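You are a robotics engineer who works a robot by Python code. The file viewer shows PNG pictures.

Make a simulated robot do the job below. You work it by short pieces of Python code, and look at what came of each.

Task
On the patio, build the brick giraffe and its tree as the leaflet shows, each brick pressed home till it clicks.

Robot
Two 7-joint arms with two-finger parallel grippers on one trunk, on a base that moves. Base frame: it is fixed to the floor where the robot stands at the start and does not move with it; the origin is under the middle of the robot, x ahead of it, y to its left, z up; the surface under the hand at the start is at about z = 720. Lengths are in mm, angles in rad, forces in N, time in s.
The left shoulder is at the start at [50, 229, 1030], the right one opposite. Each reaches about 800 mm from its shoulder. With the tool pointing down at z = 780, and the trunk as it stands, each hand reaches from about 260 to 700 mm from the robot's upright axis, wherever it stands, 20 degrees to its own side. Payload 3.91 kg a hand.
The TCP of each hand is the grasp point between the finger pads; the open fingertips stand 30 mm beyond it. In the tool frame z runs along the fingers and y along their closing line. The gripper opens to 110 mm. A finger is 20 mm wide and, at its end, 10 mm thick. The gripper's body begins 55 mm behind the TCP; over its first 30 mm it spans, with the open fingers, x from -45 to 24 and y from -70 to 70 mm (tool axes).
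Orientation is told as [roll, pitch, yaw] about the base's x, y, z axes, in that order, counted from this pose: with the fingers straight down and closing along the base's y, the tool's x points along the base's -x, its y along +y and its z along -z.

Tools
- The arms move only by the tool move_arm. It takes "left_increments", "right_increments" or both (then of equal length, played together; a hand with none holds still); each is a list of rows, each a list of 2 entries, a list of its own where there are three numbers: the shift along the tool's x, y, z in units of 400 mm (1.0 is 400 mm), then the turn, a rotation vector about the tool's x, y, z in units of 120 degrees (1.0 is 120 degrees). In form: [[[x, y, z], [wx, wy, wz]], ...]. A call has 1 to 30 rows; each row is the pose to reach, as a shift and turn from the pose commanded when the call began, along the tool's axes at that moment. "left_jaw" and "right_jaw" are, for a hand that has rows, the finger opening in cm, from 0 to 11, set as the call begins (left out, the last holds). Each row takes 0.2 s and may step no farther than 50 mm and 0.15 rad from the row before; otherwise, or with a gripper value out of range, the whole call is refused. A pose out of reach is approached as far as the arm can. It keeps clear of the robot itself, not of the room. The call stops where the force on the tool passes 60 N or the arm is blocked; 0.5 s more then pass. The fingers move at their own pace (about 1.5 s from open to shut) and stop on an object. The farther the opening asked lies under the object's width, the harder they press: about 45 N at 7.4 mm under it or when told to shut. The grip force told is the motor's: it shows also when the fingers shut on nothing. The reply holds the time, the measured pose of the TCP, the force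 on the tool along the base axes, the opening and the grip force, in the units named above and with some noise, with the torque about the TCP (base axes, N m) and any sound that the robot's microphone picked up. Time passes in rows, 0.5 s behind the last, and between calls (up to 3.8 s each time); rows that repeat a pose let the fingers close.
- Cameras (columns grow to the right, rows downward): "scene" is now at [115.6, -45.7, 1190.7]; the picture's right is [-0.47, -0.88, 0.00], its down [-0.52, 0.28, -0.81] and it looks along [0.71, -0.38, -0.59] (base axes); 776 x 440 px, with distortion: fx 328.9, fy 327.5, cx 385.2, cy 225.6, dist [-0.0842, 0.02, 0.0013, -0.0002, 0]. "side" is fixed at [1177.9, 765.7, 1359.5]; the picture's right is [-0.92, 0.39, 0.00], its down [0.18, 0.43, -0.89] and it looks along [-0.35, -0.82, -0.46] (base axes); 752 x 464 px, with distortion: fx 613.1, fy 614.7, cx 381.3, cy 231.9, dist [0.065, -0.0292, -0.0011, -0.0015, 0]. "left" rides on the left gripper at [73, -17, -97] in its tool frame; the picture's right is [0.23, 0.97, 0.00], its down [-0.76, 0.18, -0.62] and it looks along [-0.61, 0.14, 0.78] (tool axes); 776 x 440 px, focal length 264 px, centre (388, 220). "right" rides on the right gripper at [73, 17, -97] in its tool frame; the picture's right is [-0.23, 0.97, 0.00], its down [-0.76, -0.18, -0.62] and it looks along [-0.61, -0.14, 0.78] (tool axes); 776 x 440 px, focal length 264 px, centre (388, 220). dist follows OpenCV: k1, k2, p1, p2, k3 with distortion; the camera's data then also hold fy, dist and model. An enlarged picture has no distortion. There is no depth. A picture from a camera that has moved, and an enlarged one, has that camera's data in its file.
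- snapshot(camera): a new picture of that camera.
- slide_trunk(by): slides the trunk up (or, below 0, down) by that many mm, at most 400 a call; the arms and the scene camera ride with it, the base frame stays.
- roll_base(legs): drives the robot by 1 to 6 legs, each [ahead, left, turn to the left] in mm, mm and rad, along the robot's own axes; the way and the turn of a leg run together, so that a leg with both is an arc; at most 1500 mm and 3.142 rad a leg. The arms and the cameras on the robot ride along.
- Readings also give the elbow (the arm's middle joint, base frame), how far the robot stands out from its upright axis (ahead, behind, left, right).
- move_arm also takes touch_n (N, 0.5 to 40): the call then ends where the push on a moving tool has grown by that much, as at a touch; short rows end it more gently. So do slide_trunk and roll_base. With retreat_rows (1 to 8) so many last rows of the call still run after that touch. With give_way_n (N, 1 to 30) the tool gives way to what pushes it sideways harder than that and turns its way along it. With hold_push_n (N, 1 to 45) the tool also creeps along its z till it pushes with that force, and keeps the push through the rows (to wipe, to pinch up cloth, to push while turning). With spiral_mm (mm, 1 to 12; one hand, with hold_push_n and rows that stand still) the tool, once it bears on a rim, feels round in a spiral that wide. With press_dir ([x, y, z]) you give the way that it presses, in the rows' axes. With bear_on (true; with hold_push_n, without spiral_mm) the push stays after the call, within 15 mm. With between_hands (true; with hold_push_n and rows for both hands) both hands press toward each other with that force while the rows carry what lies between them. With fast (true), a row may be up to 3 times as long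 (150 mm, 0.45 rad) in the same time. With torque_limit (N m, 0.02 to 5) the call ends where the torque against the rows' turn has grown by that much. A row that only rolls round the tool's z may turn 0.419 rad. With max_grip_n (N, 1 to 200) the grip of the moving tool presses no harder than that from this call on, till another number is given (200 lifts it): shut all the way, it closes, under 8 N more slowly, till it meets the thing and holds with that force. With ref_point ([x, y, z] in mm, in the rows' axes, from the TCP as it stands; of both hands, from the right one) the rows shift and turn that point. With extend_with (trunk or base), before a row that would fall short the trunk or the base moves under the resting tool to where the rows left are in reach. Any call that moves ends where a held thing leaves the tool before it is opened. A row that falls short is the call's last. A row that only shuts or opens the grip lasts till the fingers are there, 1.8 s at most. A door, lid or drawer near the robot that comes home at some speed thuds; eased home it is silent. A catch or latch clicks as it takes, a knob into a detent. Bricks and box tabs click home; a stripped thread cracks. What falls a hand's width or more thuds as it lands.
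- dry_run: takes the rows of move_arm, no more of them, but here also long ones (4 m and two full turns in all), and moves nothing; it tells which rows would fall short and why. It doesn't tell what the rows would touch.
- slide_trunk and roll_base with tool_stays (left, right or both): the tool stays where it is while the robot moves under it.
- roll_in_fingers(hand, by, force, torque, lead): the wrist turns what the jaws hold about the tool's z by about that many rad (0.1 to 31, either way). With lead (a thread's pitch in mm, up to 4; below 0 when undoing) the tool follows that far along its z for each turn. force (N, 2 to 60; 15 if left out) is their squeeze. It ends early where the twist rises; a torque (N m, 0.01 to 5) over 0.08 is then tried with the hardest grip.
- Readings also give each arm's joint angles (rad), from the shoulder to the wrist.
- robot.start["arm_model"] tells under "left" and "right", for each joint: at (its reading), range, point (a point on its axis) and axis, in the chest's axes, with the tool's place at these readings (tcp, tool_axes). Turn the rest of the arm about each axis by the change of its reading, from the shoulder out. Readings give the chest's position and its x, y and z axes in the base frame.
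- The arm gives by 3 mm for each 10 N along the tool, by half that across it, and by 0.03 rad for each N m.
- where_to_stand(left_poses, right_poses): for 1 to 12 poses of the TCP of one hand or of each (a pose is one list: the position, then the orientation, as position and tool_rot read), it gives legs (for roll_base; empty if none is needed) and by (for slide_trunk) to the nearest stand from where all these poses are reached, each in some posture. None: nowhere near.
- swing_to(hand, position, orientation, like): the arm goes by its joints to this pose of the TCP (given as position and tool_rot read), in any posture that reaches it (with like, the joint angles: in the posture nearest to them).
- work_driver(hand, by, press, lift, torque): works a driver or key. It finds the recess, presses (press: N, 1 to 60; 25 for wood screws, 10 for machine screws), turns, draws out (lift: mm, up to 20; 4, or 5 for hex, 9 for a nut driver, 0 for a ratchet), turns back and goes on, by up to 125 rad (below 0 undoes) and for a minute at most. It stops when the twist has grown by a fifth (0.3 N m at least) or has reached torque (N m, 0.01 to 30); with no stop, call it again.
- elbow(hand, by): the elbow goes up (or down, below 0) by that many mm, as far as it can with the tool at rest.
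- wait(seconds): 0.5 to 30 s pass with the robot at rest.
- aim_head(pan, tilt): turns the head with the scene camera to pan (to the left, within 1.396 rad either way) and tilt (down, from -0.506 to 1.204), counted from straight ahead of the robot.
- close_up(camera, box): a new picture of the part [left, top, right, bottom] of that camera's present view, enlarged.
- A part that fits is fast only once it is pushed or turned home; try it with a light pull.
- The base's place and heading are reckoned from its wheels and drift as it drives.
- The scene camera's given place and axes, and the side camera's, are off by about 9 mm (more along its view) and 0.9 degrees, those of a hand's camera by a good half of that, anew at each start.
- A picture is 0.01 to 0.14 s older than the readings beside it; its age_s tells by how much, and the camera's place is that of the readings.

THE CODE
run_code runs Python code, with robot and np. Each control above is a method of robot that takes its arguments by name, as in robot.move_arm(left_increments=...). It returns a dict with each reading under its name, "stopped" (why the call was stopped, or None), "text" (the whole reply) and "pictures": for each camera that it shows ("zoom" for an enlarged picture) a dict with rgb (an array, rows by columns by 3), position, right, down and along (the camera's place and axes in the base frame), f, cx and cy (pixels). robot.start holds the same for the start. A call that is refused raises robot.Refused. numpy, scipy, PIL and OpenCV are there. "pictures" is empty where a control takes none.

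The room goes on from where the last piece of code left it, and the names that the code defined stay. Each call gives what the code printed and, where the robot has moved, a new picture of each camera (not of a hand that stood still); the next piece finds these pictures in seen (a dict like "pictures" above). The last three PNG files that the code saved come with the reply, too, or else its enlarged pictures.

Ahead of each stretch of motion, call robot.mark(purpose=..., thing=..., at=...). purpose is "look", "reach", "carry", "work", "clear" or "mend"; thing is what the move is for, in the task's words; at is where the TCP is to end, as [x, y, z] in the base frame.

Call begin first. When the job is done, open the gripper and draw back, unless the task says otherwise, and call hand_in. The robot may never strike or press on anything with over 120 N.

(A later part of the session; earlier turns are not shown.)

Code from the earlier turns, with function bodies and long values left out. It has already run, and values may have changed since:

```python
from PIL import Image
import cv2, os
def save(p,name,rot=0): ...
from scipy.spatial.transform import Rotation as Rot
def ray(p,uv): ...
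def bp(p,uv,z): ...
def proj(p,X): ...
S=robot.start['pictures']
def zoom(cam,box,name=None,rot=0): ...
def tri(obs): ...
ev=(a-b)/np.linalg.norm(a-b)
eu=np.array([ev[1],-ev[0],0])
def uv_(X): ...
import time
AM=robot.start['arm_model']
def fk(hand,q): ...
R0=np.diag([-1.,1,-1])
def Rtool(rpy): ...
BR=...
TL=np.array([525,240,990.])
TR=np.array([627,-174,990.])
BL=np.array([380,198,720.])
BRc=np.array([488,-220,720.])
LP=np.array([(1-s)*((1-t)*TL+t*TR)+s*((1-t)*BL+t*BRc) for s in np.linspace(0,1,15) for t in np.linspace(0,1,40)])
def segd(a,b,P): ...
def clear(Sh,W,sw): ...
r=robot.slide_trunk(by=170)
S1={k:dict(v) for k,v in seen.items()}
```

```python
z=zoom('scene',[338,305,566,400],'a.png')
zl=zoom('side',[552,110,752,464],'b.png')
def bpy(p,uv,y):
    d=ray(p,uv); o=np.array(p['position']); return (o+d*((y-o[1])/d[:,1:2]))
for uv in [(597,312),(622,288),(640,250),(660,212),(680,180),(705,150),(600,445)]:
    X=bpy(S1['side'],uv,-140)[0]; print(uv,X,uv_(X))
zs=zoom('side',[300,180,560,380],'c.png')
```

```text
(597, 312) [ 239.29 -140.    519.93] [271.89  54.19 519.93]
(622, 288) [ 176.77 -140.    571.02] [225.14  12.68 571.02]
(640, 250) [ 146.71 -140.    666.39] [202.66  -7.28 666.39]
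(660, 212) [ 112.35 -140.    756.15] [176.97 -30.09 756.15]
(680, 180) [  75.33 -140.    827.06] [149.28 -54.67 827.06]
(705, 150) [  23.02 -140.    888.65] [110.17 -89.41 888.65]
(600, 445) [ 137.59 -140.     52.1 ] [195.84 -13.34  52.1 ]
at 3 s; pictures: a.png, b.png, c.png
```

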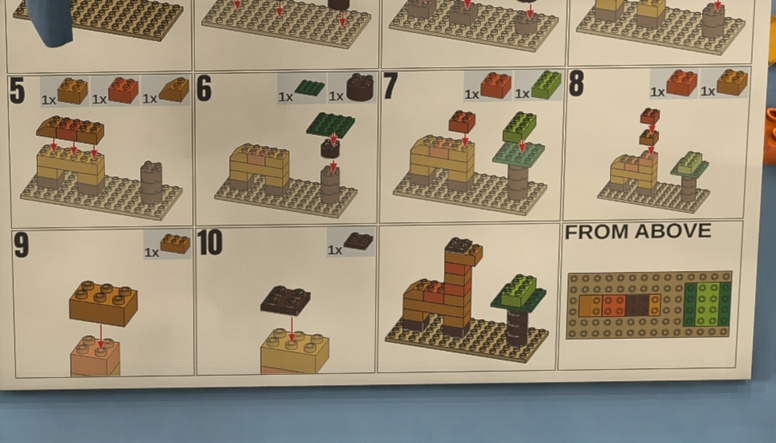

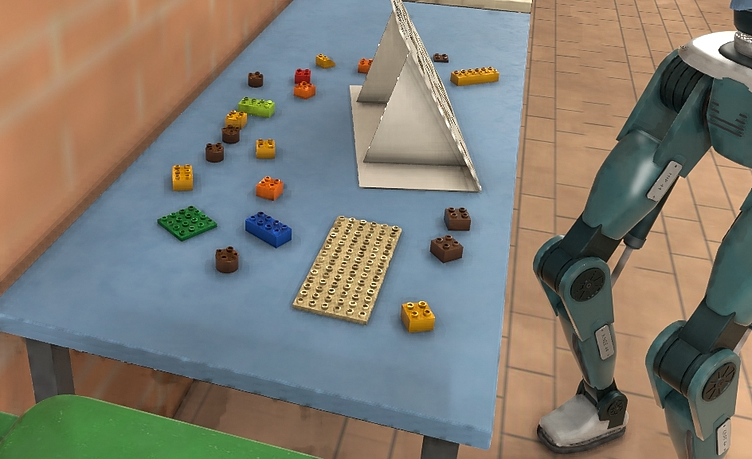

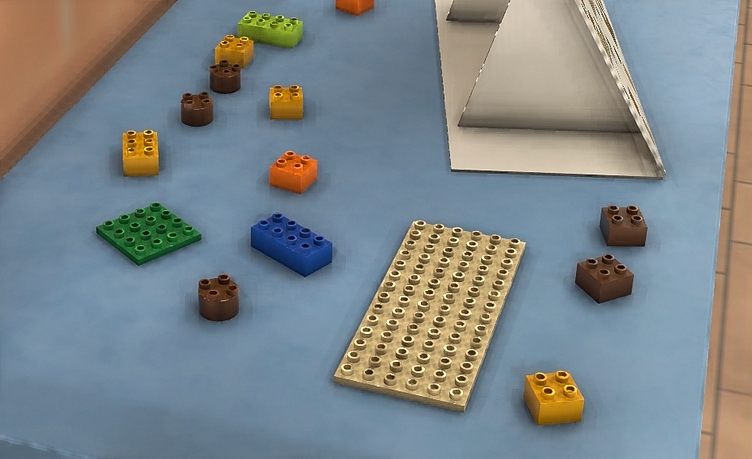

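```python
from scipy.optimize import least_squares
RNG=np.array(AM['right']['range'])
def rz(a): return Rot.from_euler('z',a).as_matrix()
def elbow_for(Sh,W,sw):
    d=min(np.linalg.norm(W-Sh),610.); L1,L2=310.6,300.6
    n=(W-Sh)/np.linalg.norm(W-Sh); a=(L1**2-L2**2+d*d)/(2*d); r=np.sqrt(max(L1**2-a*a,0))
    rt=np.cross(n,[0,0,1]); rt/=np.linalg.norm(rt); up=np.cross(rt,n)
    return Sh+a*n+r*(np.cos(sw)*rt+np.sin(sw)*up)
def swivel(Sh,W,E):
    n=(W-Sh)/np.linalg.norm(W-Sh); rt=np.cross(n,[0,0,1]); rt/=np.linalg.norm(rt); up=np.cross(rt,n)
    return np.arctan2((E-Sh)@up,(E-Sh)@rt)
SH=np.array([50,-229,0.])
def ik(p,R,sw,q0):
    W=p-190*R[:,2]; E=elbow_for(SH,W,sw)
    def f(q):
        t,Rq,pts=fk('right',q)
        return np.r_[t-p,300*Rot.from_matrix(Rq@R.T).as_rotvec(),0.05*(pts[3]-E)]
    s=least_squares(f,np.clip(q0,RNG[:,0]+1e-3,RNG[:,1]-1e-3),bounds=(RNG[:,0],RNG[:,1]))
    return s.x,np.linalg.norm(s.fun[:6]),np.linalg.norm(s.fun[6:])/0.05
TH=np.arctan2(eu[1],eu[0])
def xy_(u,v,z=0): return u*eu+v*ev+np.array([0,0,z])
q0=np.array(r['right_joint angles'])
for (ur,vr,h,zc) in [(100,300,52,1198)]:
    C=xy_(ur,vr,zc); Rc=rz(TH+np.radians(h)); print('shoulder',uv_(C+Rc@SH))
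    for n,(u,v) in BR.items():
        p=Rc.T@(xy_(u,v,756)-C)
        if np.linalg.norm(p+[0,0,190]-SH)>608: print(n,'far',np.linalg.norm(p+[0,0,190]-SH));continue
        for s in (15,50):
            q,e,ee=ik(p,Rc.T@Rtool([0,0,TH+np.pi/2]),np.radians(s),q0)
            print(n,s,q,round(e,1),round(ee),round(clear(uv_(C+Rc@SH),np.array([u,v,946.]),np.radians(s))))
print('bin',uv_(tri([(S['scene'],[135,167]),(S1['scene'],[158,215])])[0]),uv_(tri([(S['scene'],[123,146]),(S1['scene'],[148,196])])[0]))
```

```text
shoulder [ 311.24  198.41 1198.  ]
br2 15 [ 0.94  1.09 -2.04  2.28 -2.57  1.1  -2.28] 0.0 0 -8
br2 50 [ 1.37  0.87 -2.57  2.28 -2.61  0.92 -1.95] 0.3 68 29
br1 15 [ 1.2   0.83 -2.16  2.12 -2.33  1.05 -2.22] 0.0 0 23
br1 50 [ 1.51  0.59 -2.57  2.12 -2.33  0.79 -1.92] 0.2 56 100
rd1 15 [ 1.48  0.65 -2.34  1.3  -1.58  0.74 -3.  ] 53.9 66 64
rd1 50 [ 1.49  0.65 -2.35  1.3  -1.57  0.73 -3.  ] 53.9 36 125
y1 15 [ 1.3   0.44 -2.06  1.63 -1.9   1.   -2.46] 0.0 0 98
y1 50 [ 1.62  0.15 -2.57  1.63 -1.57  0.58 -2.36] 0.0 6 184
y3 15 [ 1.49  1.36 -2.57  1.6  -2.15  0.48 -3.  ] 87.7 97 28
y3 50 [ 1.49  1.36 -2.57  1.6  -2.15  0.48 -3.  ] 87.7 10 85
rd2 15 [ 1.48  1.21 -2.57  1.41 -2.05  0.42 -3.  ] 117.5 79 39
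rd2 50 [ 1.48  1.21 -2.57  1.41 -2.05  0.42 -3.  ] 117.5 35 96
rd3 15 [-1.15  2.15 -0.4   1.31 -2.86 -0.43 -1.96] 65.7 184 35
rd3 50 [-1.15  2.15 -0.4   1.31 -2.86 -0.43 -1.96] 65.7 120 90
y26 15 [-1.15  1.05 -0.82  0.63 -2.59 -0.87 -3.  ] 43.0 181 129
y26 50 [-1.15  1.05 -0.82  0.63 -2.58 -0.87 -3.  ] 43.0 141 129
slope far 691.4259220944241
or1 15 [ 1.6   1.13 -2.57  1.66 -1.89  0.61 -3.  ] 46.7 102 48
or1 50 [ 1.6   1.13 -2.57  1.66 -1.89  0.61 -3.  ] 46.7 14 98
y4 15 [-1.15  2.03 -0.44  1.19 -2.86 -0.49 -2.06] 68.0 163 27
y4 50 [-1.15  2.03 -0.44  1.19 -2.86 -0.49 -2.06] 68.0 121 64
rd4 far 682.5398330541987
green 15 [ 1.57  0.75 -2.57  1.32 -1.61  0.56 -3.  ] 90.7 93 55
green 50 [ 1.57  0.75 -2.57  1.32 -1.61  0.56 -3.  ] 90.7 59 97
or2 15 [-1.15  1.7  -0.55  0.99 -2.86 -0.61 -2.35] 29.4 146 -15
or2 50 [-1.15  1.7  -0.55  1.   -2.86 -0.61 -2.35] 29.4 94 11
lime 15 [-1.15  1.91 -0.48  1.11 -2.86 -0.54 -2.17] 59.2 151 24
lime 50 [-1.15  1.91 -0.48  1.11 -2.86 -0.54 -2.17] 59.2 114 52
y5 far 618.33983653941
or3 far 636.7789498512941
y23 15 [ 1.53  1.01 -2.57  1.34 -1.87  0.48 -3.  ] 120.2 95 44
y23 50 [ 1.53  1.01 -2.57  1.34 -1.87  0.48 -3.  ] 120.2 79 75
brpl far 648.7882484785692
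plL 15 [ 1.26  0.6  -1.95  1.45 -1.79  1.01 -2.84] 0.0 0 80
plL 50 [ 1.6   0.35 -2.57  1.45 -1.34  0.6  -2.84] 0.0 1 161
plR 15 [ 1.06  1.08 -1.83  1.91 -2.1   1.01 -2.79] 0.0 0 14
plR 50 [ 1.6   0.85 -2.57  1.91 -2.    0.67 -2.55] 0.1 33 66
bin [745.26 930.58 798.5 ] [761.86 960.76 853.97]
at 3 s; pictures: none, as the robot has not moved
```

```python
def axes0(hand):
    m=AM[hand]; R=np.eye(3); out=[]
    for i in range(7):
        a=np.array(m['axis'][i]); a=a/np.linalg.norm(a); out.append(R@a); R=R@Rot.from_rotvec(-a*m['at'][i]).as_matrix()
    return np.array(out)
print(axes0('right').round(2))
from scipy.optimize import brentq
def wl(q4): return np.array([20,0,-310.])+Rot.from_rotvec([0,-q4,0]).apply([-20,0,-300.])
def wrap(a): return (a+np.pi)%(2*np.pi)-np.pi
A6=np.sign(axes0('right')[5][1])
def ika(p,R,sw):
    W=p-190*R[:,2]; d=np.linalg.norm(W-SH)
    if d>609 or d<225: return []
    q4=brentq(lambda a:np.linalg.norm(wl(a))-d,0.14,2.7); E=elbow_for(SH,W,sw)
    def fr(a,b):
        x=a/np.linalg.norm(a); z=np.cross(a,b); z/=np.linalg.norm(z); return np.stack([x,np.cross(z,x),z],1)
    R3=fr(W-SH,E-SH)@fr(wl(q4),np.array([20,0,-310.])).T
    a,b,c=Rot.from_matrix(R3).as_euler('YXZ'); sols=[]
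    R4=R3@Rot.from_rotvec([0,-q4,0]).as_matrix()
    e,f,g=Rot.from_matrix(R4.T@R@R0.T).as_euler('ZYZ')
    for (a_,b_,c_) in ((a,b,c),(a+np.pi,np.pi-b,c+np.pi)):
        for (e_,f_,g_) in ((e,f,g),(e+np.pi,-f,g+np.pi)):
            sols.append(wrap(np.array([-a_,-b_,-c_,q4,-e_,A6*f_,-g_])))
    return sols
t,Rq,pts=fk('right',q0); sw0=swivel(SH,pts[5],pts[3]); print(np.degrees(sw0),q0,[s for s in ika(t,Rq,sw0)])
def ok(q,n=7,m=0.03): return np.all(q[:n]>RNG[:n,0]+m) and np.all(q[:n]<RNG[:n,1]-m)
def table(ur,vr,h,zc,names):
    C=xy_(ur,vr,zc); Rc=rz(TH+np.radians(h)); Su=uv_(C+Rc@SH); print('shoulder',Su,'heading',h)
    for n in names:
        u,v=BR[n]; p=Rc.T@(xy_(u,v,756)-C); d=np.linalg.norm(p+[0,0,190]-SH)
        if d>606: print('  ',n,'far',round(d));continue
        out=[]
        for s in (-15,0,15,30,45,60):
            qs=[q for q in ika(p,Rc.T@Rtool([0,0,TH]),np.radians(s)) if ok(q,6) and q[5]>0]
            out.append('%d:%s'%(s,'x' if not qs else '%d(q7 %.1f)'%(clear(Su,np.array([u,v,946.]),np.radians(s)),qs[0][6])))
        print('  ',n,round(d),' '.join(out))
table(100,300,52,1198,BR)
table(100,300,42,1198,BR)
```

```text
[[ 0. -1.  0.]
 [-1.  0.  0.]
 [-0.  0. -1.]
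 [ 0. -1. -0.]
 [-0.  0. -1.]
 [-0. -1. -0.]
 [-0.  0. -1.]]
-21.995856233554555 [ 1.26  0.83 -0.95  2.14 -1.55  2.01 -1.89] [array([ 1.26,  0.83, -0.95,  2.14,  1.6 , -2.01,  1.25]), array([ 1.26,  0.83, -0.95,  2.14, -1.55,  2.01, -1.89]), array([-1.88,  2.32,  2.19,  2.14,  1.6 , -2.01,  1.25]), array([-1.88,  2.32,  2.19,  2.14, -1.55,  2.01, -1.89])]
shoulder [ 311.24  198.41 1198.  ] heading 52
   br2 291 -15:-2(q7 -1.1) 0:-2(q7 -0.9) 15:-8(q7 -0.7) 30:-1(q7 -0.5) 45:x 60:x
   br1 332 -15:-37(q7 -1.0) 0:-16(q7 -0.8) 15:22(q7 -0.6) 30:59(q7 -0.5) 45:x 60:x
   rd1 555 -15:0(q7 -1.9) 0:32(q7 -1.9) 15:64(q7 -1.9) 30:93(q7 -1.9) 45:117(q7 -1.9) 60:x
   y1 448 -15:-5(q7 -1.1) 0:46(q7 -1.0) 15:97(q7 -0.9) 30:140(q7 -0.8) 45:174(q7 -0.8) 60:x
   y3 500 -15:-33(q7 -2.5) 0:-3(q7 -2.4) 15:28(q7 -2.4) 30:56(q7 -2.4) 45:78(q7 -2.4) 60:x
   rd2 571 -15:-15(q7 -2.7) 0:11(q7 -2.6) 15:38(q7 -2.6) 30:65(q7 -2.6) 45:88(q7 -2.7) 60:107(q7 -2.8)
   rd3 570 -15:-12(q7 -2.8) 0:10(q7 -2.8) 15:35(q7 -2.8) 30:60(q7 -2.8) 45:82(q7 -2.8) 60:101(q7 -2.9)
   y26 548 -15:128(q7 2.3) 0:x 15:x 30:x 45:x 60:x
   slope far 691
   or1 472 -15:-28(q7 -2.1) 0:9(q7 -2.0) 15:48(q7 -2.0) 30:75(q7 -1.9) 45:93(q7 -1.9) 60:x
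   y4 593 -15:-6(q7 -3.0) 0:10(q7 -3.0) 15:27(q7 -3.0) 30:43(q7 -3.0) 45:59(q7 -3.1) 60:72(q7 3.1)
   rd4 far 683
   green 585 -15:10(q7 -2.3) 0:32(q7 -2.3) 15:54(q7 -2.2) 30:74(q7 -2.3) 45:91(q7 -2.3) 60:x
   or2 584 -15:-37(q7 2.9) 0:-26(q7 3.0) 15:-15(q7 3.0) 30:-3(q7 2.9) 45:7(q7 2.9) 60:18(q7 2.8)
   lime 598 -15:-1(q7 3.1) 0:10(q7 3.1) 15:23(q7 3.1) 30:36(q7 3.1) 45:48(q7 3.0) 60:58(q7 3.0)
   y5 far 618
   or3 far 637
   y23 599 -15:12(q7 -2.6) 0:28(q7 -2.6) 15:43(q7 -2.6) 30:58(q7 -2.6) 45:71(q7 -2.7) 60:81(q7 -2.8)
   brpl far 649
   plL 483 -15:-13(q7 -1.4) 0:33(q7 -1.3) 15:79(q7 -1.3) 30:119(q7 -1.2) 45:151(q7 -1.3) 60:x
   plR 385 -15:-43(q7 -1.5) 0:-12(q7 -1.3) 15:13(q7 -1.2) 30:38(q7 -1.1) 45:x 60:x
shoulder [ 290.39  163.28 1198.  ] heading 42
   br2 313 -15:-2(q7 -1.2) 0:2(q7 -1.0) 15:0(q7 -0.8) 30:5(q7 -0.5) 45:x 60:x
   br1 360 -15:-37(q7 -1.1) 0:-16(q7 -0.9) 15:17(q7 -0.8) 30:53(q7 -0.6) 45:x 60:x
   rd1 589 -15:1(q7 -2.1) 0:21(q7 -2.1) 15:43(q7 -2.1) 30:63(q7 -2.1) 45:83(q7 -2.1) 60:x
   y1 482 -15:-17(q7 -1.2) 0:29(q7 -1.1) 15:77(q7 -1.0) 30:125(q7 -1.0) 45:165(q7 -1.0) 60:x
   y3 518 -15:-31(q7 -2.5) 0:-2(q7 -2.4) 15:26(q7 -2.4) 30:52(q7 -2.4) 45:73(q7 -2.4) 60:x
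   rd2 591 -15:-8(q7 -2.7) 0:10(q7 -2.7) 15:30(q7 -2.7) 30:48(q7 -2.7) 45:64(q7 -2.8) 60:77(q7 -2.8)
   rd3 587 -15:-7(q7 -2.8) 0:10(q7 -2.8) 15:29(q7 -2.8) 30:48(q7 -2.8) 45:66(q7 -2.9) 60:80(q7 -2.9)
   y26 523 -15:128(q7 2.5) 0:128(q7 2.6) 15:x 30:128(q7 2.6) 45:128(q7 2.5) 60:x
   slope far 682
   or1 498 -15:-25(q7 -2.1) 0:9(q7 -2.0) 15:43(q7 -2.0) 30:68(q7 -2.0) 45:84(q7 -2.0) 60:x
   y4 605 -15:0(q7 -3.1) 0:10(q7 -3.1) 15:19(q7 -3.1) 30:29(q7 -3.1) 45:37(q7 -3.1) 60:44(q7 3.1)
   rd4 far 684
   green far 617
   or2 584 -15:-40(q7 3.0) 0:-28(q7 3.0) 15:-17(q7 3.0) 30:-5(q7 3.0) 45:5(q7 3.0) 60:15(q7 2.9)
   lime 606 -15:2(q7 3.1) 0:11(q7 3.1) 15:19(q7 3.1) 30:27(q7 3.1) 45:35(q7 3.0) 60:42(q7 3.0)
   y5 599 -15:60(q7 2.4) 0:62(q7 2.4) 15:63(q7 2.4) 30:63(q7 2.4) 45:63(q7 2.3) 60:62(q7 2.3)
   or3 far 624
   y23 far 625
   brpl far 626
   plL 519 -15:-22(q7 -1.5) 0:19(q7 -1.4) 15:60(q7 -1.4) 30:100(q7 -1.4) 45:137(q7 -1.4) 60:x
   plR 415 -15:-46(q7 -1.5) 0:-17(q7 -1.4) 15:8(q7 -1.3) 30:32(q7 -1.2) 45:x 60:x
at 3 s; pictures: none, as the robot has not moved
```

```python
def zoom_at(cam,X,half_w,name=None,view=None):
    v=view if view is not None else robot.snapshot(camera=cam)['pictures'][cam]
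    c=proj(v,X); H,W=v['rgb'].shape[:2]; hh=half_w*H/W
    cx=np.clip(c[0],half_w,W-half_w); cy=np.clip(c[1],hh,H-hh)
    return zoom(cam,[cx-half_w,cy-hh,cx+half_w,cy+hh],name)
A1=zoom_at('side',[540,-10,735],63,'a.png',S1['side'])
A2=zoom_at('scene',[540,-10,735],65,'b.png',S1['scene'])
A3=zoom_at('left',[600,-10,735],80,'c.png',S1['left'])
print({k:v for k,v in A1.items() if k!='rgb'})
```

```text
{'position': array([1177.9,  765.7, 1359.5]), 'right': array([-0.92,  0.39,  0.  ]), 'down': array([ 0.18,  0.43, -0.89]), 'along': array([-0.35, -0.82, -0.46]), 'f': 3632.8, 'cx': -519.8, 'cy': -112.8, 'age_s': 0.093}
at 3 s; pictures: a.png, b.png, c.png
```

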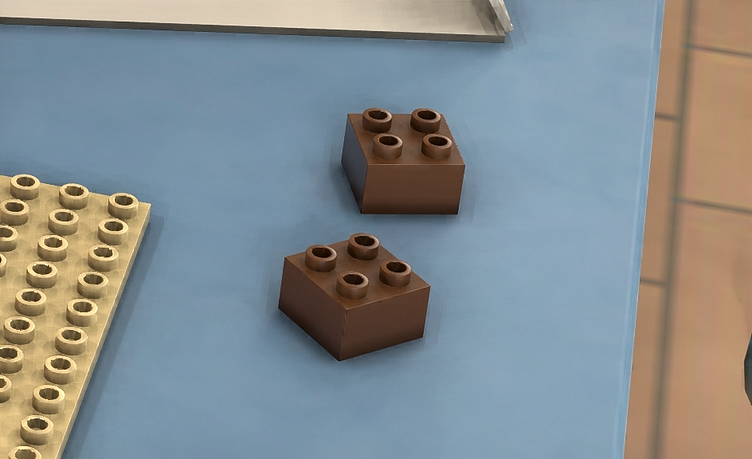

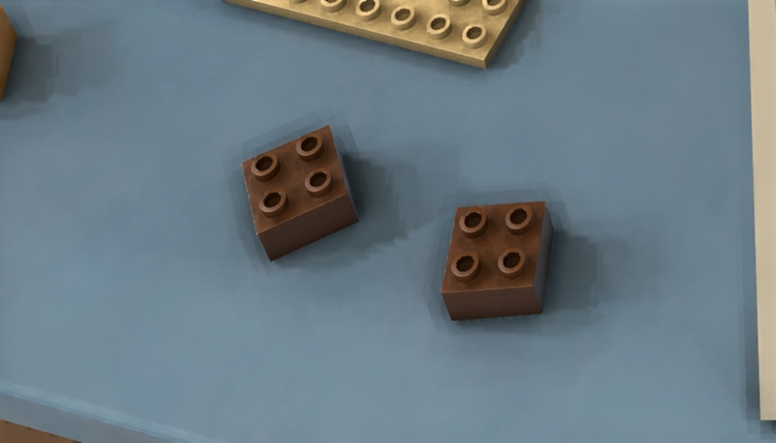

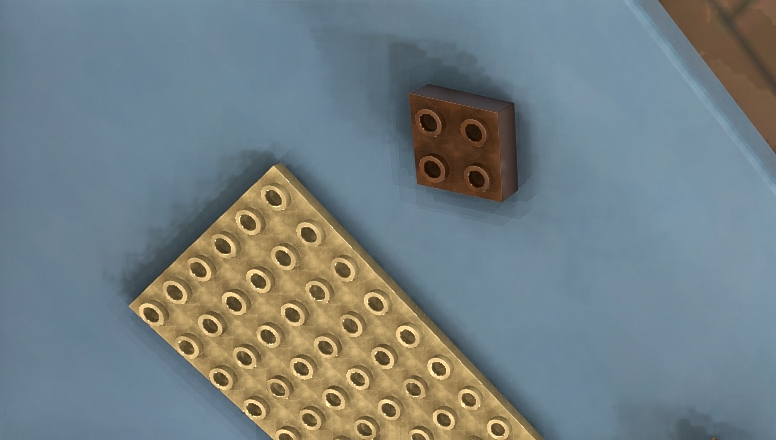

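```python
T=bp(A1,[[347,114],[445,115],[464,165],[364,164]],739.2); print(T,np.linalg.norm(T-np.roll(T,1,0),axis=1))
B=bp(A1,[[361,213],[458,213],[342,161]],720); print(B)
St=bp(A1,[[377,116],[426,117],[437,141],[388,140]],743.7); print(St,np.linalg.norm(St-np.roll(St,1,0),axis=1))
from scipy.ndimage import gaussian_filter, map_coordinates
from scipy.optimize import minimize
from PIL import ImageDraw
RO,RI,HS=4.7,3.2,4.5
KIND=dict(b22=(2,2,19.2,'box'),b26=(6,2,19.2,'box'),b23=(3,2,19.2,'box'),b24=(4,2,19.2,'box'),p44=(4,4,6.4,'box'),p22=(2,2,6.4,'box'),rd=(2,2,19.2,'round'),slope=(2,2,19.2,'slope'),base=(14,6,6.4,'box'))
def studs(kind):
    nx,ny,h,sh=KIND[kind]
    P=np.array([[(i-(nx-1)/2)*16,(j-(ny-1)/2)*16,h+HS] for i in range(nx) for j in range(ny)])
    return P[P[:,0]<0] if sh=='slope' else P
def edges(kind,cam_l,with_studs=True,with_body=True):
    """sample points and tangents of visible edges in brick frame (origin: bottom centre); slope falls toward +x"""
    nx,ny,h,sh=KIND[kind]; a,b=nx*8-0.1,ny*8-0.1; P=[];Tn=[]
    def seg(p,q):
        p=np.array(p,float);q=np.array(q,float);L=np.linalg.norm(q-p);n=max(int(L/1.0),3)
        for t in (np.arange(n)+.5)/n: P.append(p+t*(q-p));Tn.append((q-p)/L)
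    def circ(c,r,a0=0,a1=2*np.pi):
        n=max(int(r*(a1-a0)/1.0),6)
        for t in a0+(a1-a0)*(np.arange(n)+.5)/n: P.append(np.array(c)+r*np.array([np.cos(t),np.sin(t),0]));Tn.append(np.array([-np.sin(t),np.cos(t),0]))
    if with_body:
        if sh=='round':
            circ([0,0,h],a); az=np.arctan2(cam_l[1],cam_l[0]); D=np.hypot(*cam_l[:2])
            if D>a*1.1:
                w=np.arccos(a/D); circ([0,0,0],a,az-w,az+w)
                for s in (-1,1): seg([a*np.cos(az+s*w),a*np.sin(az+s*w),0],[a*np.cos(az+s*w),a*np.sin(az+s*w),h])
        else:
            prof=[(-a,0),(a,0),(a,h),(-a,h)] if sh=='box' else [(-a,0),(a,0),(a,SLOPE_H),(0,h),(-a,h)]
            n=len(prof); vis=[]
            for i in range(n):
                (x0,z0),(x1,z1)=prof[i],prof[(i+1)%n]; vis.append((z1-z0)*(cam_l[0]-x0)-(x1-x0)*(cam_l[2]-z0)>0)
            for i in range(n):
                (x0,z0),(x1,z1)=prof[i],prof[(i+1)%n]
                if vis[i] or vis[i-1]: seg([x0,-b,z0],[x0,b,z0])
                for s in (-1,1):
                    if vis[i] or s*cam_l[1]>b: seg([x0,s*b,z0],[x1,s*b,z1])
    nb=len(P); SP=studs(kind)
    if nb:
        P_=np.array(P); keep=np.ones(nb,bool); d=cam_l-P_
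        for zz in (h+0.3,h+HS/2,h+HS):
            Q=P_+d*((zz-P_[:,2])/d[:,2])[:,None]
            keep&=np.min(np.linalg.norm(Q[:,None,:2]-SP[None,:,:2],axis=2),1)>RO+0.3
        P=[p for p,k in zip(P,keep) if k];Tn=[p for p,k in zip(Tn,keep) if k]
    if with_studs:
        for c in SP: circ(c,RO); circ(c,RI)
    return np.array(P),np.array(Tn)
SLOPE_H=4.0
def grads(p,sig):
    key='_g%.2f'%sig
    if key not in p:
        im=np.sqrt(p['rgb'].astype(np.float32)/255)
        gx=np.stack([gaussian_filter(im[...,c],sig,order=(0,1)) for c in range(3)],-1); gy=np.stack([gaussian_filter(im[...,c],sig,order=(1,0)) for c in range(3)],-1)
        p[key]=[(gx*gx).sum(-1)*sig*sig,(gx*gy).sum(-1)*sig*sig,(gy*gy).sum(-1)*sig*sig]
    return p[key]
def escore(p,X,Tn,sig):
    uv=proj(p,X); t=proj(p,X+0.2*Tn)-uv; t/=np.linalg.norm(t,axis=1,keepdims=True)+1e-9
    nx,ny=-t[:,1],t[:,0]; g=[map_coordinates(G,[uv[:,1],uv[:,0]],order=1,cval=0) for G in grads(p,sig)]
    gn=np.sqrt(np.maximum(g[0]*nx*nx+2*g[1]*nx*ny+g[2]*ny*ny,0)); gt=np.sqrt(np.maximum(g[0]*ny*ny-2*g[1]*nx*ny+g[2]*nx*nx,0))
    s=np.tanh(gn/0.05)-0.5*np.tanh(gt/0.05)
    if 'mask' in p: s=s*map_coordinates(p['mask'],[uv[:,1],uv[:,0]],order=0,cval=0)
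    return s.mean()
def place_pts(kind,pos,R,p,**kw):
    P,Tn=edges(kind,R.T@(np.array(p['position'])-pos),**kw); return P,Tn
def fit(p,kind,pos,yaw,span=6,yspan=0.15,free_z=False,**kw):
    pos=np.array(pos,float); mm=p['f']/np.linalg.norm(pos-p['position'])
    best=[]
    yaws=np.arange(-yspan,yspan+1e-6,0.08) if yspan>0 else [0]
    step=1.5; g=np.arange(-span,span+1e-6,step)
    for dy in yaws:
        R=rz(yaw+dy); P,Tn=place_pts(kind,pos,R,p,**kw); k=max(1,len(P)//200); X=P[::k]@R.T+pos; Tw=Tn[::k]@R.T
        for x in g:
            for y in g: best.append((escore(p,X+[x,y,0],Tw,max(0.6*mm,1.0)),x,y,dy))
    best.sort(reverse=True); res=[]
    for _,x,y,dy in best[:4]:
        q=pos+[x,y,0]; a=yaw+dy
        for sig in (max(0.4*mm,1.0),max(0.15*mm,1.0)):
            P,Tn=place_pts(kind,q,rz(a),p,**kw)
            def f(v):
                R=rz(a+v[2]/20); return -escore(p,P@R.T+q+[v[0],v[1],v[3] if free_z else 0],Tn@R.T,sig)
            n=4 if free_z else 3
            s=minimize(f,np.zeros(n),method='Nelder-Mead',options=dict(initial_simplex=np.r_[np.zeros((1,n)),0.4*np.eye(n)],xatol=0.01,fatol=1e-5))
            q=q+[s.x[0],s.x[1],s.x[3] if free_z else 0]; a+=s.x[2]/20
        res.append((-s.fun,q,a))
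    res.sort(key=lambda t:-t[0]); return res[0][1],res[0][2],res[0][0]
def overlay(p,items,name,scale=1):
    im=Image.fromarray(p['rgb']); im=im.resize((im.width*scale,im.height*scale),Image.BICUBIC); d=ImageDraw.Draw(im)
    for it in items:
        kind,pos,R=it[:3]; col=it[3] if len(it)>3 else (0,255,0)
        if np.isscalar(R): R=rz(R)
        P,_=place_pts(kind,np.array(pos,float),R,p)
        for u,v in (proj(p,P@R.T+pos)+0.5)*scale: d.ellipse([u-0.7,v-0.7,u+0.2,v+0.2],fill=col)
    im.save(name)
for pz,nm in ((A1,'a.png'),(A2,'b.png')):
    its=[]
    for g0 in ([507,-40,720],[567,15,720]):
        t0=time.time(); q,a,s=fit(pz,'b22',g0,0,span=9,yspan=0.8); print(q,np.degrees(a),s,time.time()-t0); its.append(('b22',q,a))
    overlay(pz,its,nm,2)
```

```text
[[512.37 -66.58 739.2 ]
 [483.05 -53.39 739.2 ]
 [496.32 -25.31 739.2 ]
 [525.57 -38.44 739.2 ]] [31.09 32.15 31.06 32.05]
[[523.99 -38.66 720.  ]
 [495.03 -26.31 720.  ]
 [510.99 -67.77 720.  ]]
[[508.92 -55.64 743.7 ]
 [494.57 -48.84 743.7 ]
 [500.33 -35.05 743.7 ]
 [514.52 -41.78 743.7 ]] [14.96 15.88 14.94 15.7 ]
[504.13 -45.9  720.  ] -23.536067463944878 0.7598767285219457 2.8069264888763428
[564.26  12.51 720.  ] 1.1745288533361575 0.7152485893214214 2.4596943855285645
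[508.69 -38.37 720.  ] -23.457362734367926 0.708074731886452 2.2847800254821777
[569.48  20.51 720.  ] 1.5670676847988791 0.737556896482323 1.9737820625305176
at 3 s; pictures: a.png, b.png
```

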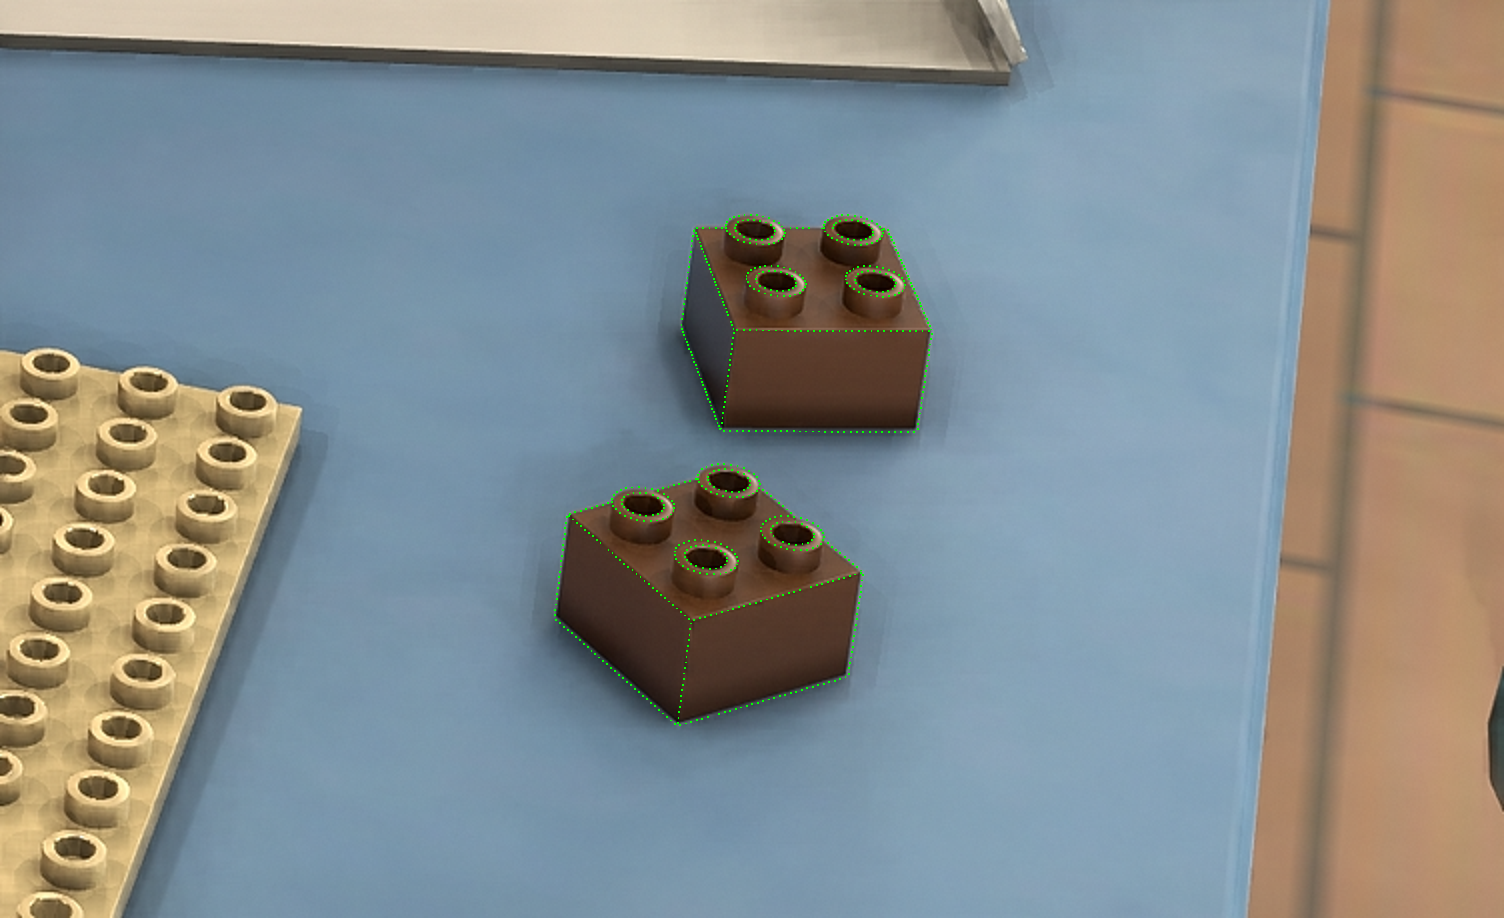

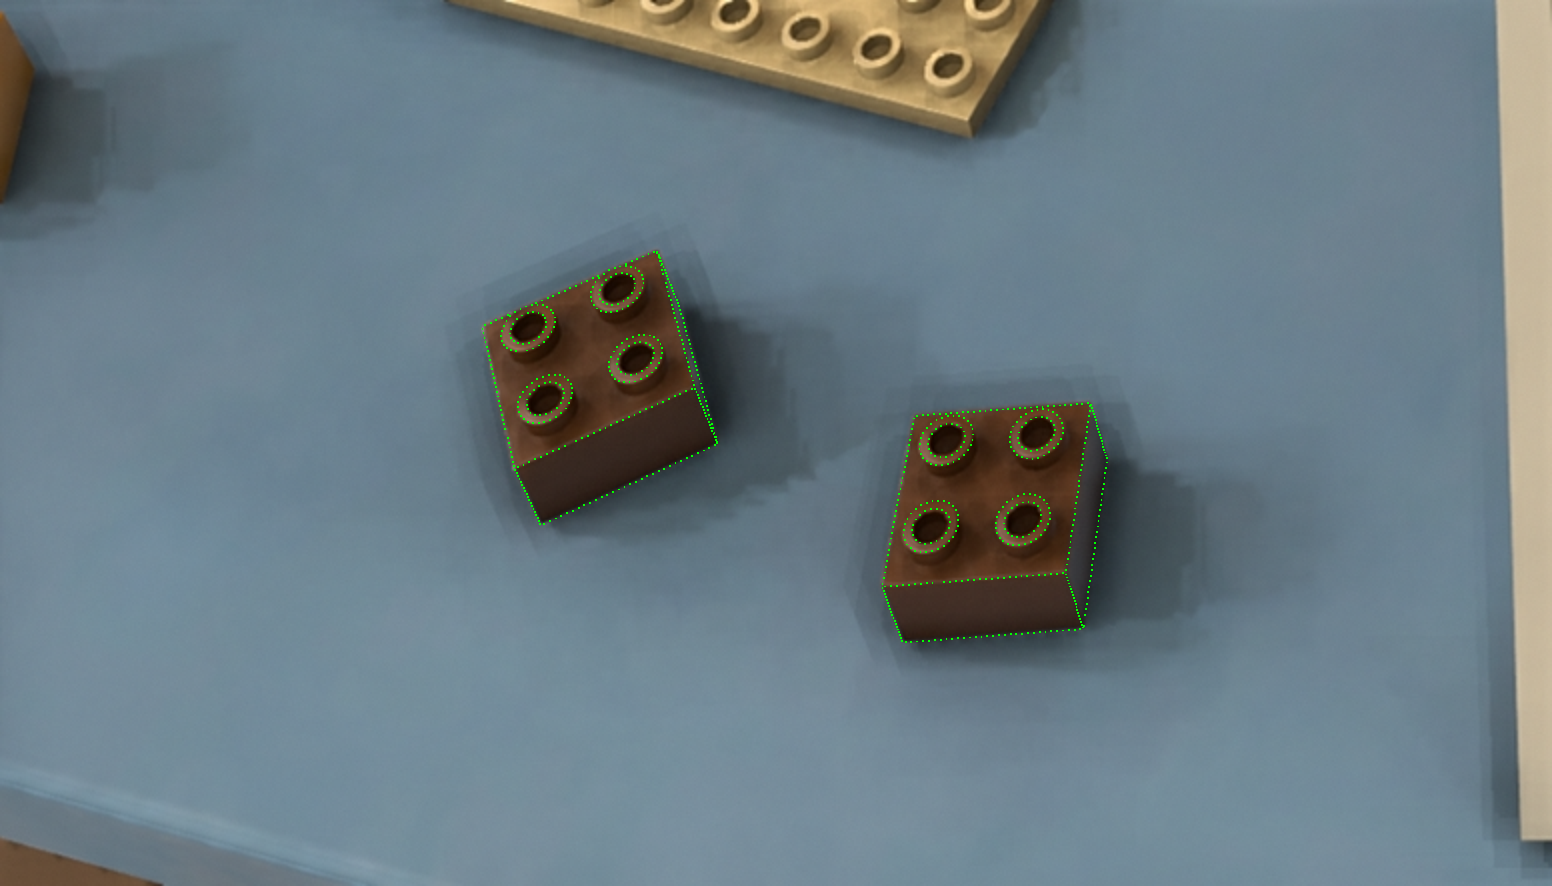

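```python
np.set_printoptions(precision=3,suppress=True,linewidth=170)
for i in range(4):
    s_=robot.snapshot(camera='right'); p=s_['pictures']['right']
    if i==0: print(s_.keys())
    print(p['position'],p['right'],p['down'],p['along'],s_.get('right_position'),s_.get('right_tool_rot'))
KN=dict(br2='b22',br1='b22',rd1='rd',y1='b22',y3='b22',rd2='rd',rd3='rd',y26='b26',slope='slope',or1='b22',y4='b22',rd4='rd',green='p44',or2='b22',lime='b24',y5='b22',or3='b22',y23='b23',brpl='p22',blue='b24',red='b22')
G=dict(y1=(684,124),br1=(564,12),br2=(504,-46),rd1=(856,-79),blue=(772,-129),green=(872,-193),or1=(722,-237),y23=(838,-324),y3=(674,-360),rd2=(758,-386),rd3=(709,-437),y4=(675,-496),lime=(618,-537),rd4=(565,-660),or2=(495,-569),red=(468,-635),slope=(383,-699),or3=(314,-638),brpl=(130,-632),y26=(135,-498))
ZS={n:zoom_at('side',[*g,730],63,None,S1['side']) for n,g in G.items()}
def crop(p,X,w=170,h=130):
    c=proj(p,X); x0=int(np.clip(c[0]-w,0,p['rgb'].shape[1]-2*w)); y0=int(np.clip(c[1]-h,0,p['rgb'].shape[0]-2*h))
    q={k:v for k,v in p.items() if not k.startswith('_g')}; q['rgb']=p['rgb'][y0:y0+2*h,x0:x0+2*w].copy(); q['cx']=p['cx']-x0; q['cy']=p['cy']-y0; return q
CS={n:crop(ZS[n],[*G[n],730],140,100) for n in G}
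rows=[np.concatenate([CS[n]['rgb'] for n in list(G)[i*5:i*5+5]],1) for i in range(4)]
save(np.concatenate(rows,0),'a.png')
```

```text
dict_keys(['stopped', 'text', 'taken', 'pictures'])
[ 294.9 -175.5 1174.2] [0.226 0.974 0.   ] [ 0.762 -0.177  0.623] [ 0.607 -0.141 -0.782] None None
[ 294.9 -175.5 1174.2] [0.226 0.974 0.   ] [ 0.762 -0.177  0.623] [ 0.607 -0.141 -0.782] None None
[ 294.9 -175.5 1174.2] [0.226 0.974 0.   ] [ 0.762 -0.177  0.623] [ 0.607 -0.141 -0.782] None None
[ 294.9 -175.5 1174.2] [0.226 0.974 0.   ] [ 0.762 -0.177  0.623] [ 0.607 -0.141 -0.782] None None
at 3 s; pictures: a.png
```

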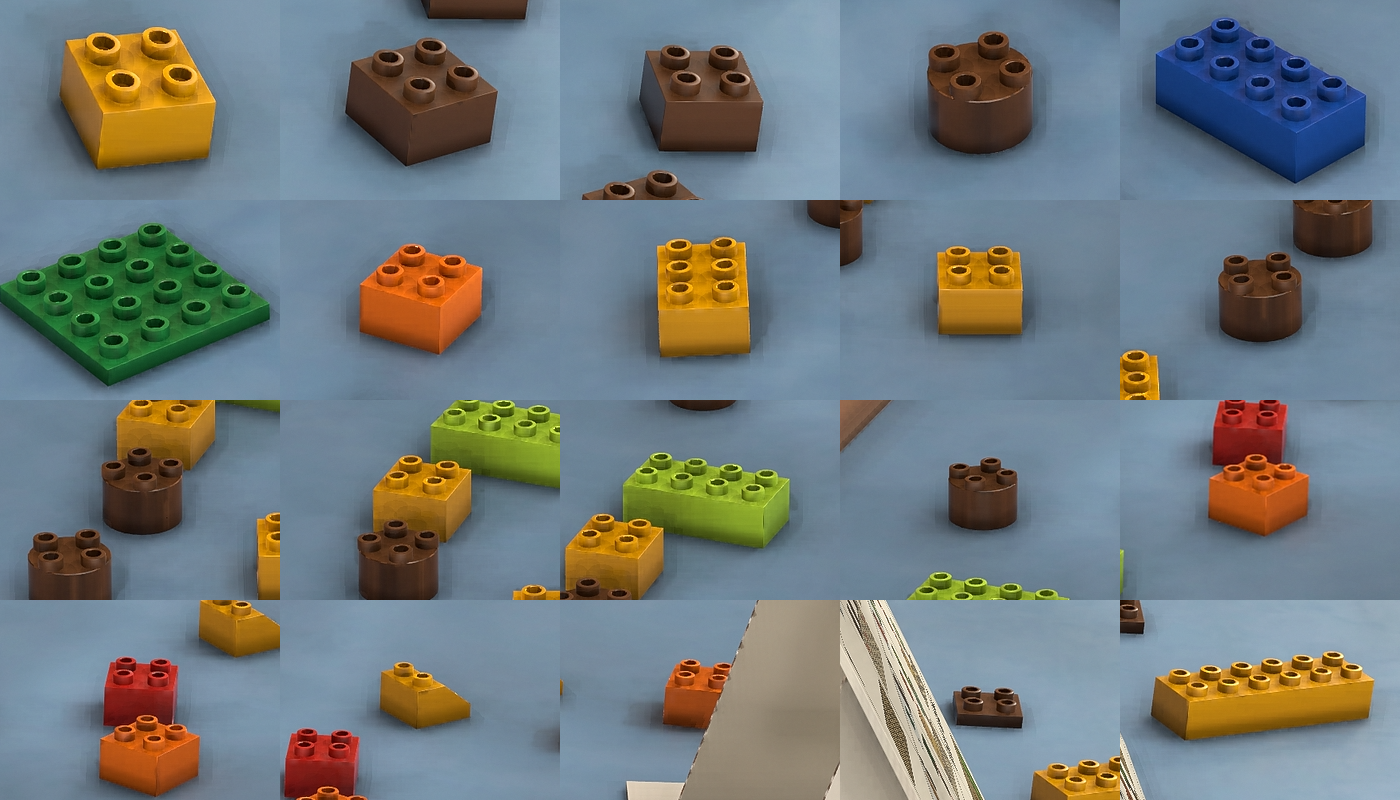

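```python
print(S1['right']['position'],S1['left']['position'],S1['scene']['position'],r['right_position'])
print(repr(p['right'].tolist()),p['down'].tolist(),p['along'].tolist(),S['right']['right'].tolist(),S['right']['down'].tolist(),S['right']['along'].tolist())
MAP={}
SLOPE_H=6.4
for n in G:
    k=KN[n]; ys={'b22':0.8,'rd':0.8,'p44':0.8,'p22':0.8,'slope':3.15}.get(k,1.6)
    c=CS[n]
    # coarse guess from the crop's colour blob is within a few mm; search a little wider for low parts
    g0=[*G[n],720]
    q,a,s=fit(c,k,g0,0,span=9 if k not in('p44','p22') else 12,yspan=ys); MAP[n]=(q,a); print(n,q,round(np.degrees(a),1),round(s,2),uv_(q),round(np.degrees(a-TH),1))
ims=[]
for n in G:
    overlay(CS[n],[(KN[n],*MAP[n])],'t.png'); ims.append(np.array(Image.open('t.png')))
os.remove('t.png')
save(np.concatenate([np.concatenate(ims[i*5:i*5+5],1) for i in range(4)],0),'a.png')
```

```text
[ 294.9 -175.5 1174.2] [ 413.   214.7 1269. ] [ 115.8  -45.7 1358.3] [368.8, -194.0, 1077.0]
[0.2263, 0.9741, 0.0001] [0.7616, -0.177, 0.6234] [0.6073, -0.141, -0.7819] [0.2271, 0.9739, -0.0002] [0.7619, -0.1775, 0.6228] [0.6065, -0.1416, -0.7823]
y1 [684.278 122.705 720.   ] -14.3 0.76 [430.217 546.082 720.   ] 27.3
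br1 [564.243  12.496 720.   ] 1.1 0.72 [413.631 383.974 720.   ] 42.7
br2 [504.108 -45.946 720.   ] -23.5 0.76 [407.466 300.345 720.   ] 18.1
rd1 [855.539 -80.285 720.   ] 2.0 0.7 [693.057 508.    720.   ] 43.6
blue [ 771.891 -130.139  720.   ] -69.5 0.69 [663.607 415.182 720.   ] -27.9
green [ 871.147 -202.362  720.   ] 15.3 0.74 [785.782 427.077 720.   ] 56.9
or1 [ 721.52  -238.345  720.   ] 37.8 0.72 [697.785 300.824 720.   ] 79.4
y23 [ 836.514 -325.21   720.   ] 72.2 0.76 [841.449 312.219 720.   ] 113.8
y3 [ 671.833 -366.61   720.   ] -22.6 0.78 [745.792 171.921 720.   ] 19.0
rd2 [ 758.028 -386.263  720.   ] -13.8 0.73 [823.295 214.455 720.   ] 27.8
rd3 [ 706.428 -441.744  720.   ] 29.9 0.72 [821.546 138.707 720.   ] 71.5
y4 [ 674.044 -496.688  720.   ] -41.4 0.7 [833.81  76.12 720.  ] 0.2
lime [ 616.325 -534.941  720.   ] -44.5 0.66 [816.047   9.193 720.   ] -2.9
rd4 [ 562.66  -663.602  720.   ] 4.0 0.72 [ 861.343 -122.648  720.   ] 45.6
or2 [ 493.715 -573.469  720.   ] 26.5 0.69 [ 749.943 -101.024  720.   ] 68.1
red [ 464.622 -641.459  720.   ] -30.7 0.69 [ 773.33  -171.182  720.   ] 10.9
slope [ 375.89  -707.103  720.   ] -173.0 0.72 [ 750.563 -279.183  720.   ] -131.4
or3 [ 310.851 -641.796  720.   ] -38.8 0.51 [ 658.568 -273.53   720.   ] 2.8
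brpl [ 123.552 -633.873  720.   ] -30.7 0.71 [ 513.25  -391.964  720.   ] 10.9
y26 [ 131.698 -501.08   720.   ] -6.5 0.71 [ 431.173 -287.255  720.   ] 35.1
at 3 s; pictures: a.png
```

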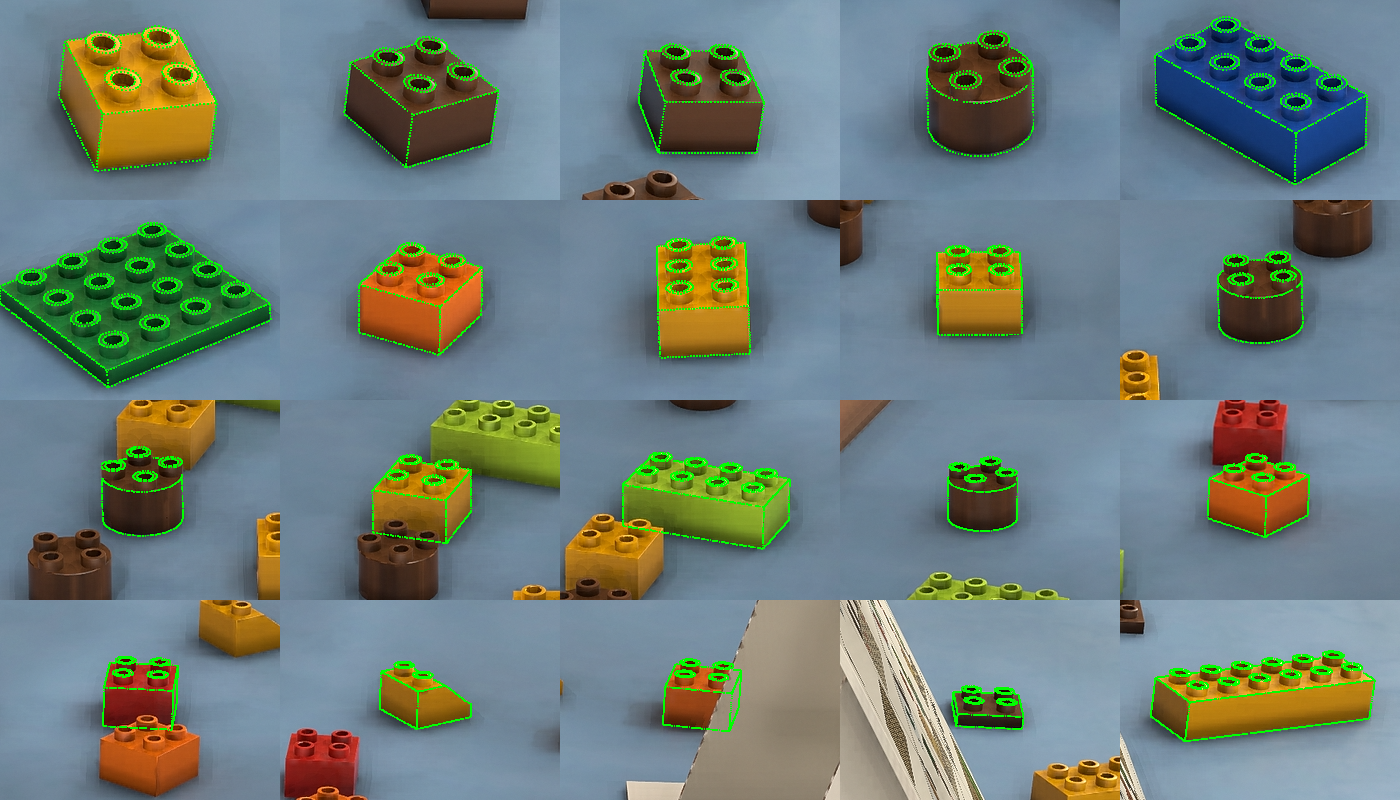

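```python
for n,(q,a) in MAP.items(): BR[n]=tuple(uv_(q)[:2])
q,a,s=fit(zoom_at('scene',xy_(567,-305,730),65,None,S1['scene']),'b22',xy_(567,-305,720),0,span=12,yspan=0.8); MAP['y5']=(q,a); BR['y5']=tuple(uv_(q)[:2]); print('y5',q,np.degrees(a),s,uv_(q))
LPW=np.array([xy_(*p_) for p_ in LP])
gus=[xy_(*((1-t)*np.array(a_)+t*np.array(b_))) for a_,b_ in (((490,215,930),(571,231,720)),((590,-180,930),(671,-176,720))) for t in np.linspace(0,1,12)]
LPW=np.r_[LPW,gus]
ST=dict(r=r)
def upd(r):
    ST['r']=r; return r
def cur():
    r=ST['r']; return np.array(r['right_position'],float),Rtool(r['right_tool_rot'])
def chest():
    r=ST['r']; return np.array(r['chest position'],float),np.array(r['chest axes'],float).T
def boxd(P,lo,hi): return np.linalg.norm(np.maximum(np.maximum(np.array(lo)-P,P-np.array(hi)),0),axis=1).min()
def handclear(p,R,obs=None):
    L=((LPW if obs is None else obs)-p)@R
    return min(boxd(L,[-12,-60,-55],[12,60,40]),boxd(L,[-45,-85,-135],[45,85,-50]),boxd(L,[40,-10,-135],[105,45,-70]),segd(p-135*R[:,2],p-190*R[:,2],LPW if obs is None else obs)-55)
def armclear(Sh,E,W): return min(segd(Sh,E,LPW)-60,segd(E,W,LPW)-50,np.linalg.norm(LPW-E,axis=1).min()-70)
def smooth(way,step=40,rstep=0.135,rad=60,ease=True):
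    """way: list of (pos,yaw); first is the present pose. Rounded corners, eased ends."""
    Wp=np.array([np.r_[w[0],w[1]*step/rstep] for w in way],float); pts=[Wp[0]]
    for i in range(1,len(Wp)-1):
        d0,d1=Wp[i]-Wp[i-1],Wp[i+1]-Wp[i]; l0,l1=np.linalg.norm(d0),np.linalg.norm(d1)
        a=Wp[i]-d0*min(rad/l0,0.5); b=Wp[i]+d1*min(rad/l1,0.5)
        pts+=[(1-t)**2*a+2*t*(1-t)*Wp[i]+t*t*b for t in np.linspace(0,1,12)]
    pts.append(Wp[-1]); pts=np.array(pts); D=np.diff(pts,axis=0)
    s=np.r_[0,np.cumsum(np.maximum(np.linalg.norm(D[:,:3],axis=1),np.abs(D[:,3]))+1e-9)]; L=s[-1]
    for n in range(2,200):
        w=np.minimum(np.minimum((np.arange(n)+1)/2.0,(n-np.arange(n))/3.0),1) if ease else np.ones(n)
        if L/w.sum()<=step: break
    ss=np.cumsum(w)/w.sum()*L
    O=np.stack([np.interp(ss,s,pts[:,k]) for k in range(4)],1)
    return [(o[:3],o[3]*rstep/step) for o in O]
def rows_for(path,p0=None,Rs=None):
    if p0 is None: p0,Rs=cur()
    out=[]; prev=np.zeros(3)
    for p,y in path:
        rv=Rot.from_matrix(Rs.T@Rtool([0,0,y])).as_rotvec(); an=np.linalg.norm(rv)
        if an>2:
            alt=rv*(an-2*np.pi)/an
            if np.linalg.norm(alt-prev)<np.linalg.norm(rv-prev): rv=alt
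        prev=rv; out.append([(Rs.T@(p-p0)/400).tolist(),(rv/(2*np.pi/3)).tolist()])
    return out
def curyaw():
    y=ST['r']['right_tool_rot'][2]; return y-2*np.pi if y>1.2 else y
def check(path,sws=(-20,0,20,40),verbose=False):
    C,Rc=chest(); Sh=C+Rc@SH; res={}
    hc=[handclear(p,Rtool([0,0,y])) for p,y in path]
    for s in sws:
        res[s]=[round(armclear(Sh,elbow_for(Sh,p+[0,0,190],np.radians(s)),p+[0,0,190])) for p,y in path]
    ds=[np.linalg.norm(p+[0,0,190]-Sh) for p,y in path]
    print(len(path),'rows; hand clear',round(min(hc)),'at',int(np.argmin(hc)),'; arm',{s:(min(v),int(np.argmin(v))) for s,v in res.items()},'; reach',round(min(ds)),round(max(ds)))
    if verbose: print(np.round(hc)); [print(s,v) for s,v in res.items()]
def state():
    r=ST['r']; C,Rc=chest(); Sh=C+Rc@SH; p,R=cur(); W=p-190*R[:,2]; E=np.array(r['right_elbow'])
    print('t',r['time_s'],'stopped',r['stopped'],'| p',p,'uv',uv_(p)[:2].round(0),'rot',r['right_tool_rot'],'F',r['right_force'],'T',r['right_torque'],'w',r['right_gripper_width'],'grip',r['right_finger_force'])
    print('  q',r['right_joint angles'],'swivel',round(np.degrees(swivel(Sh,W,E))),'elbow',uv_(E).round(0),'clear',round(armclear(Sh,E,W)),round(handclear(p,R)),'chest',C,'base',r['robot x, y, heading'])
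    known=('time_s','left_','right_','trunk travel','robot x','stands out','chest','head pan')
    ex=[l for l in r['text'].split('\n') if not l.startswith(known)]
    if ex: print('  ',ex)
state()
p0,_=cur(); b=np.array([507,-41,0.]); yw=np.radians(-113.5)
path=smooth([(p0,0),(b+[-25,5,1010],-1.6),(b+[0,0,830],yw)],rad=120); check(path,verbose=True)
```

```text
y5 [ 219.349 -600.959  720.   ] -42.1905013422039 0.7686123862908135 [ 563.031 -303.746  720.   ]
t 2.8 stopped None | p [ 368.8 -194.  1077. ] uv [405. 100.] rot [-0.001, -0.001, 0.0] F [0.1, 0.4, -0.4] T [-0.02, 0.03, 0.03] w 109.7 grip 0.1
  q [1.257, 0.826, -0.951, 2.14, -1.546, 2.007, -1.888] swivel -22 elbow [ 496. -157. 1139.] clear 124 121 chest [   0.3    0.7 1197.8] base [-1.8, 5.3, 0.0]
18 rows; hand clear 53 at 17 ; arm {-20: (69, 17), 0: (71, 17), 20: (76, 17), 40: (83, 17)} ; reach 332 525
[121. 123. 125. 127. 120. 112. 107. 103. 101. 102. 103. 101.  88.  74.  63.  56.  53.  53.]
-20 [130, 126, 122, 119, 117, 115, 114, 114, 113, 114, 114, 112, 108, 102, 97, 86, 75, 69]
0 [205, 200, 195, 190, 186, 183, 180, 177, 174, 172, 169, 163, 154, 140, 114, 90, 77, 71]
20 [262, 257, 251, 245, 239, 234, 228, 222, 217, 214, 208, 197, 178, 150, 122, 97, 82, 76]
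40 [262, 257, 251, 245, 239, 234, 228, 222, 217, 214, 208, 198, 180, 153, 127, 103, 89, 83]
at 3 s; pictures: 055_zoom.png
```

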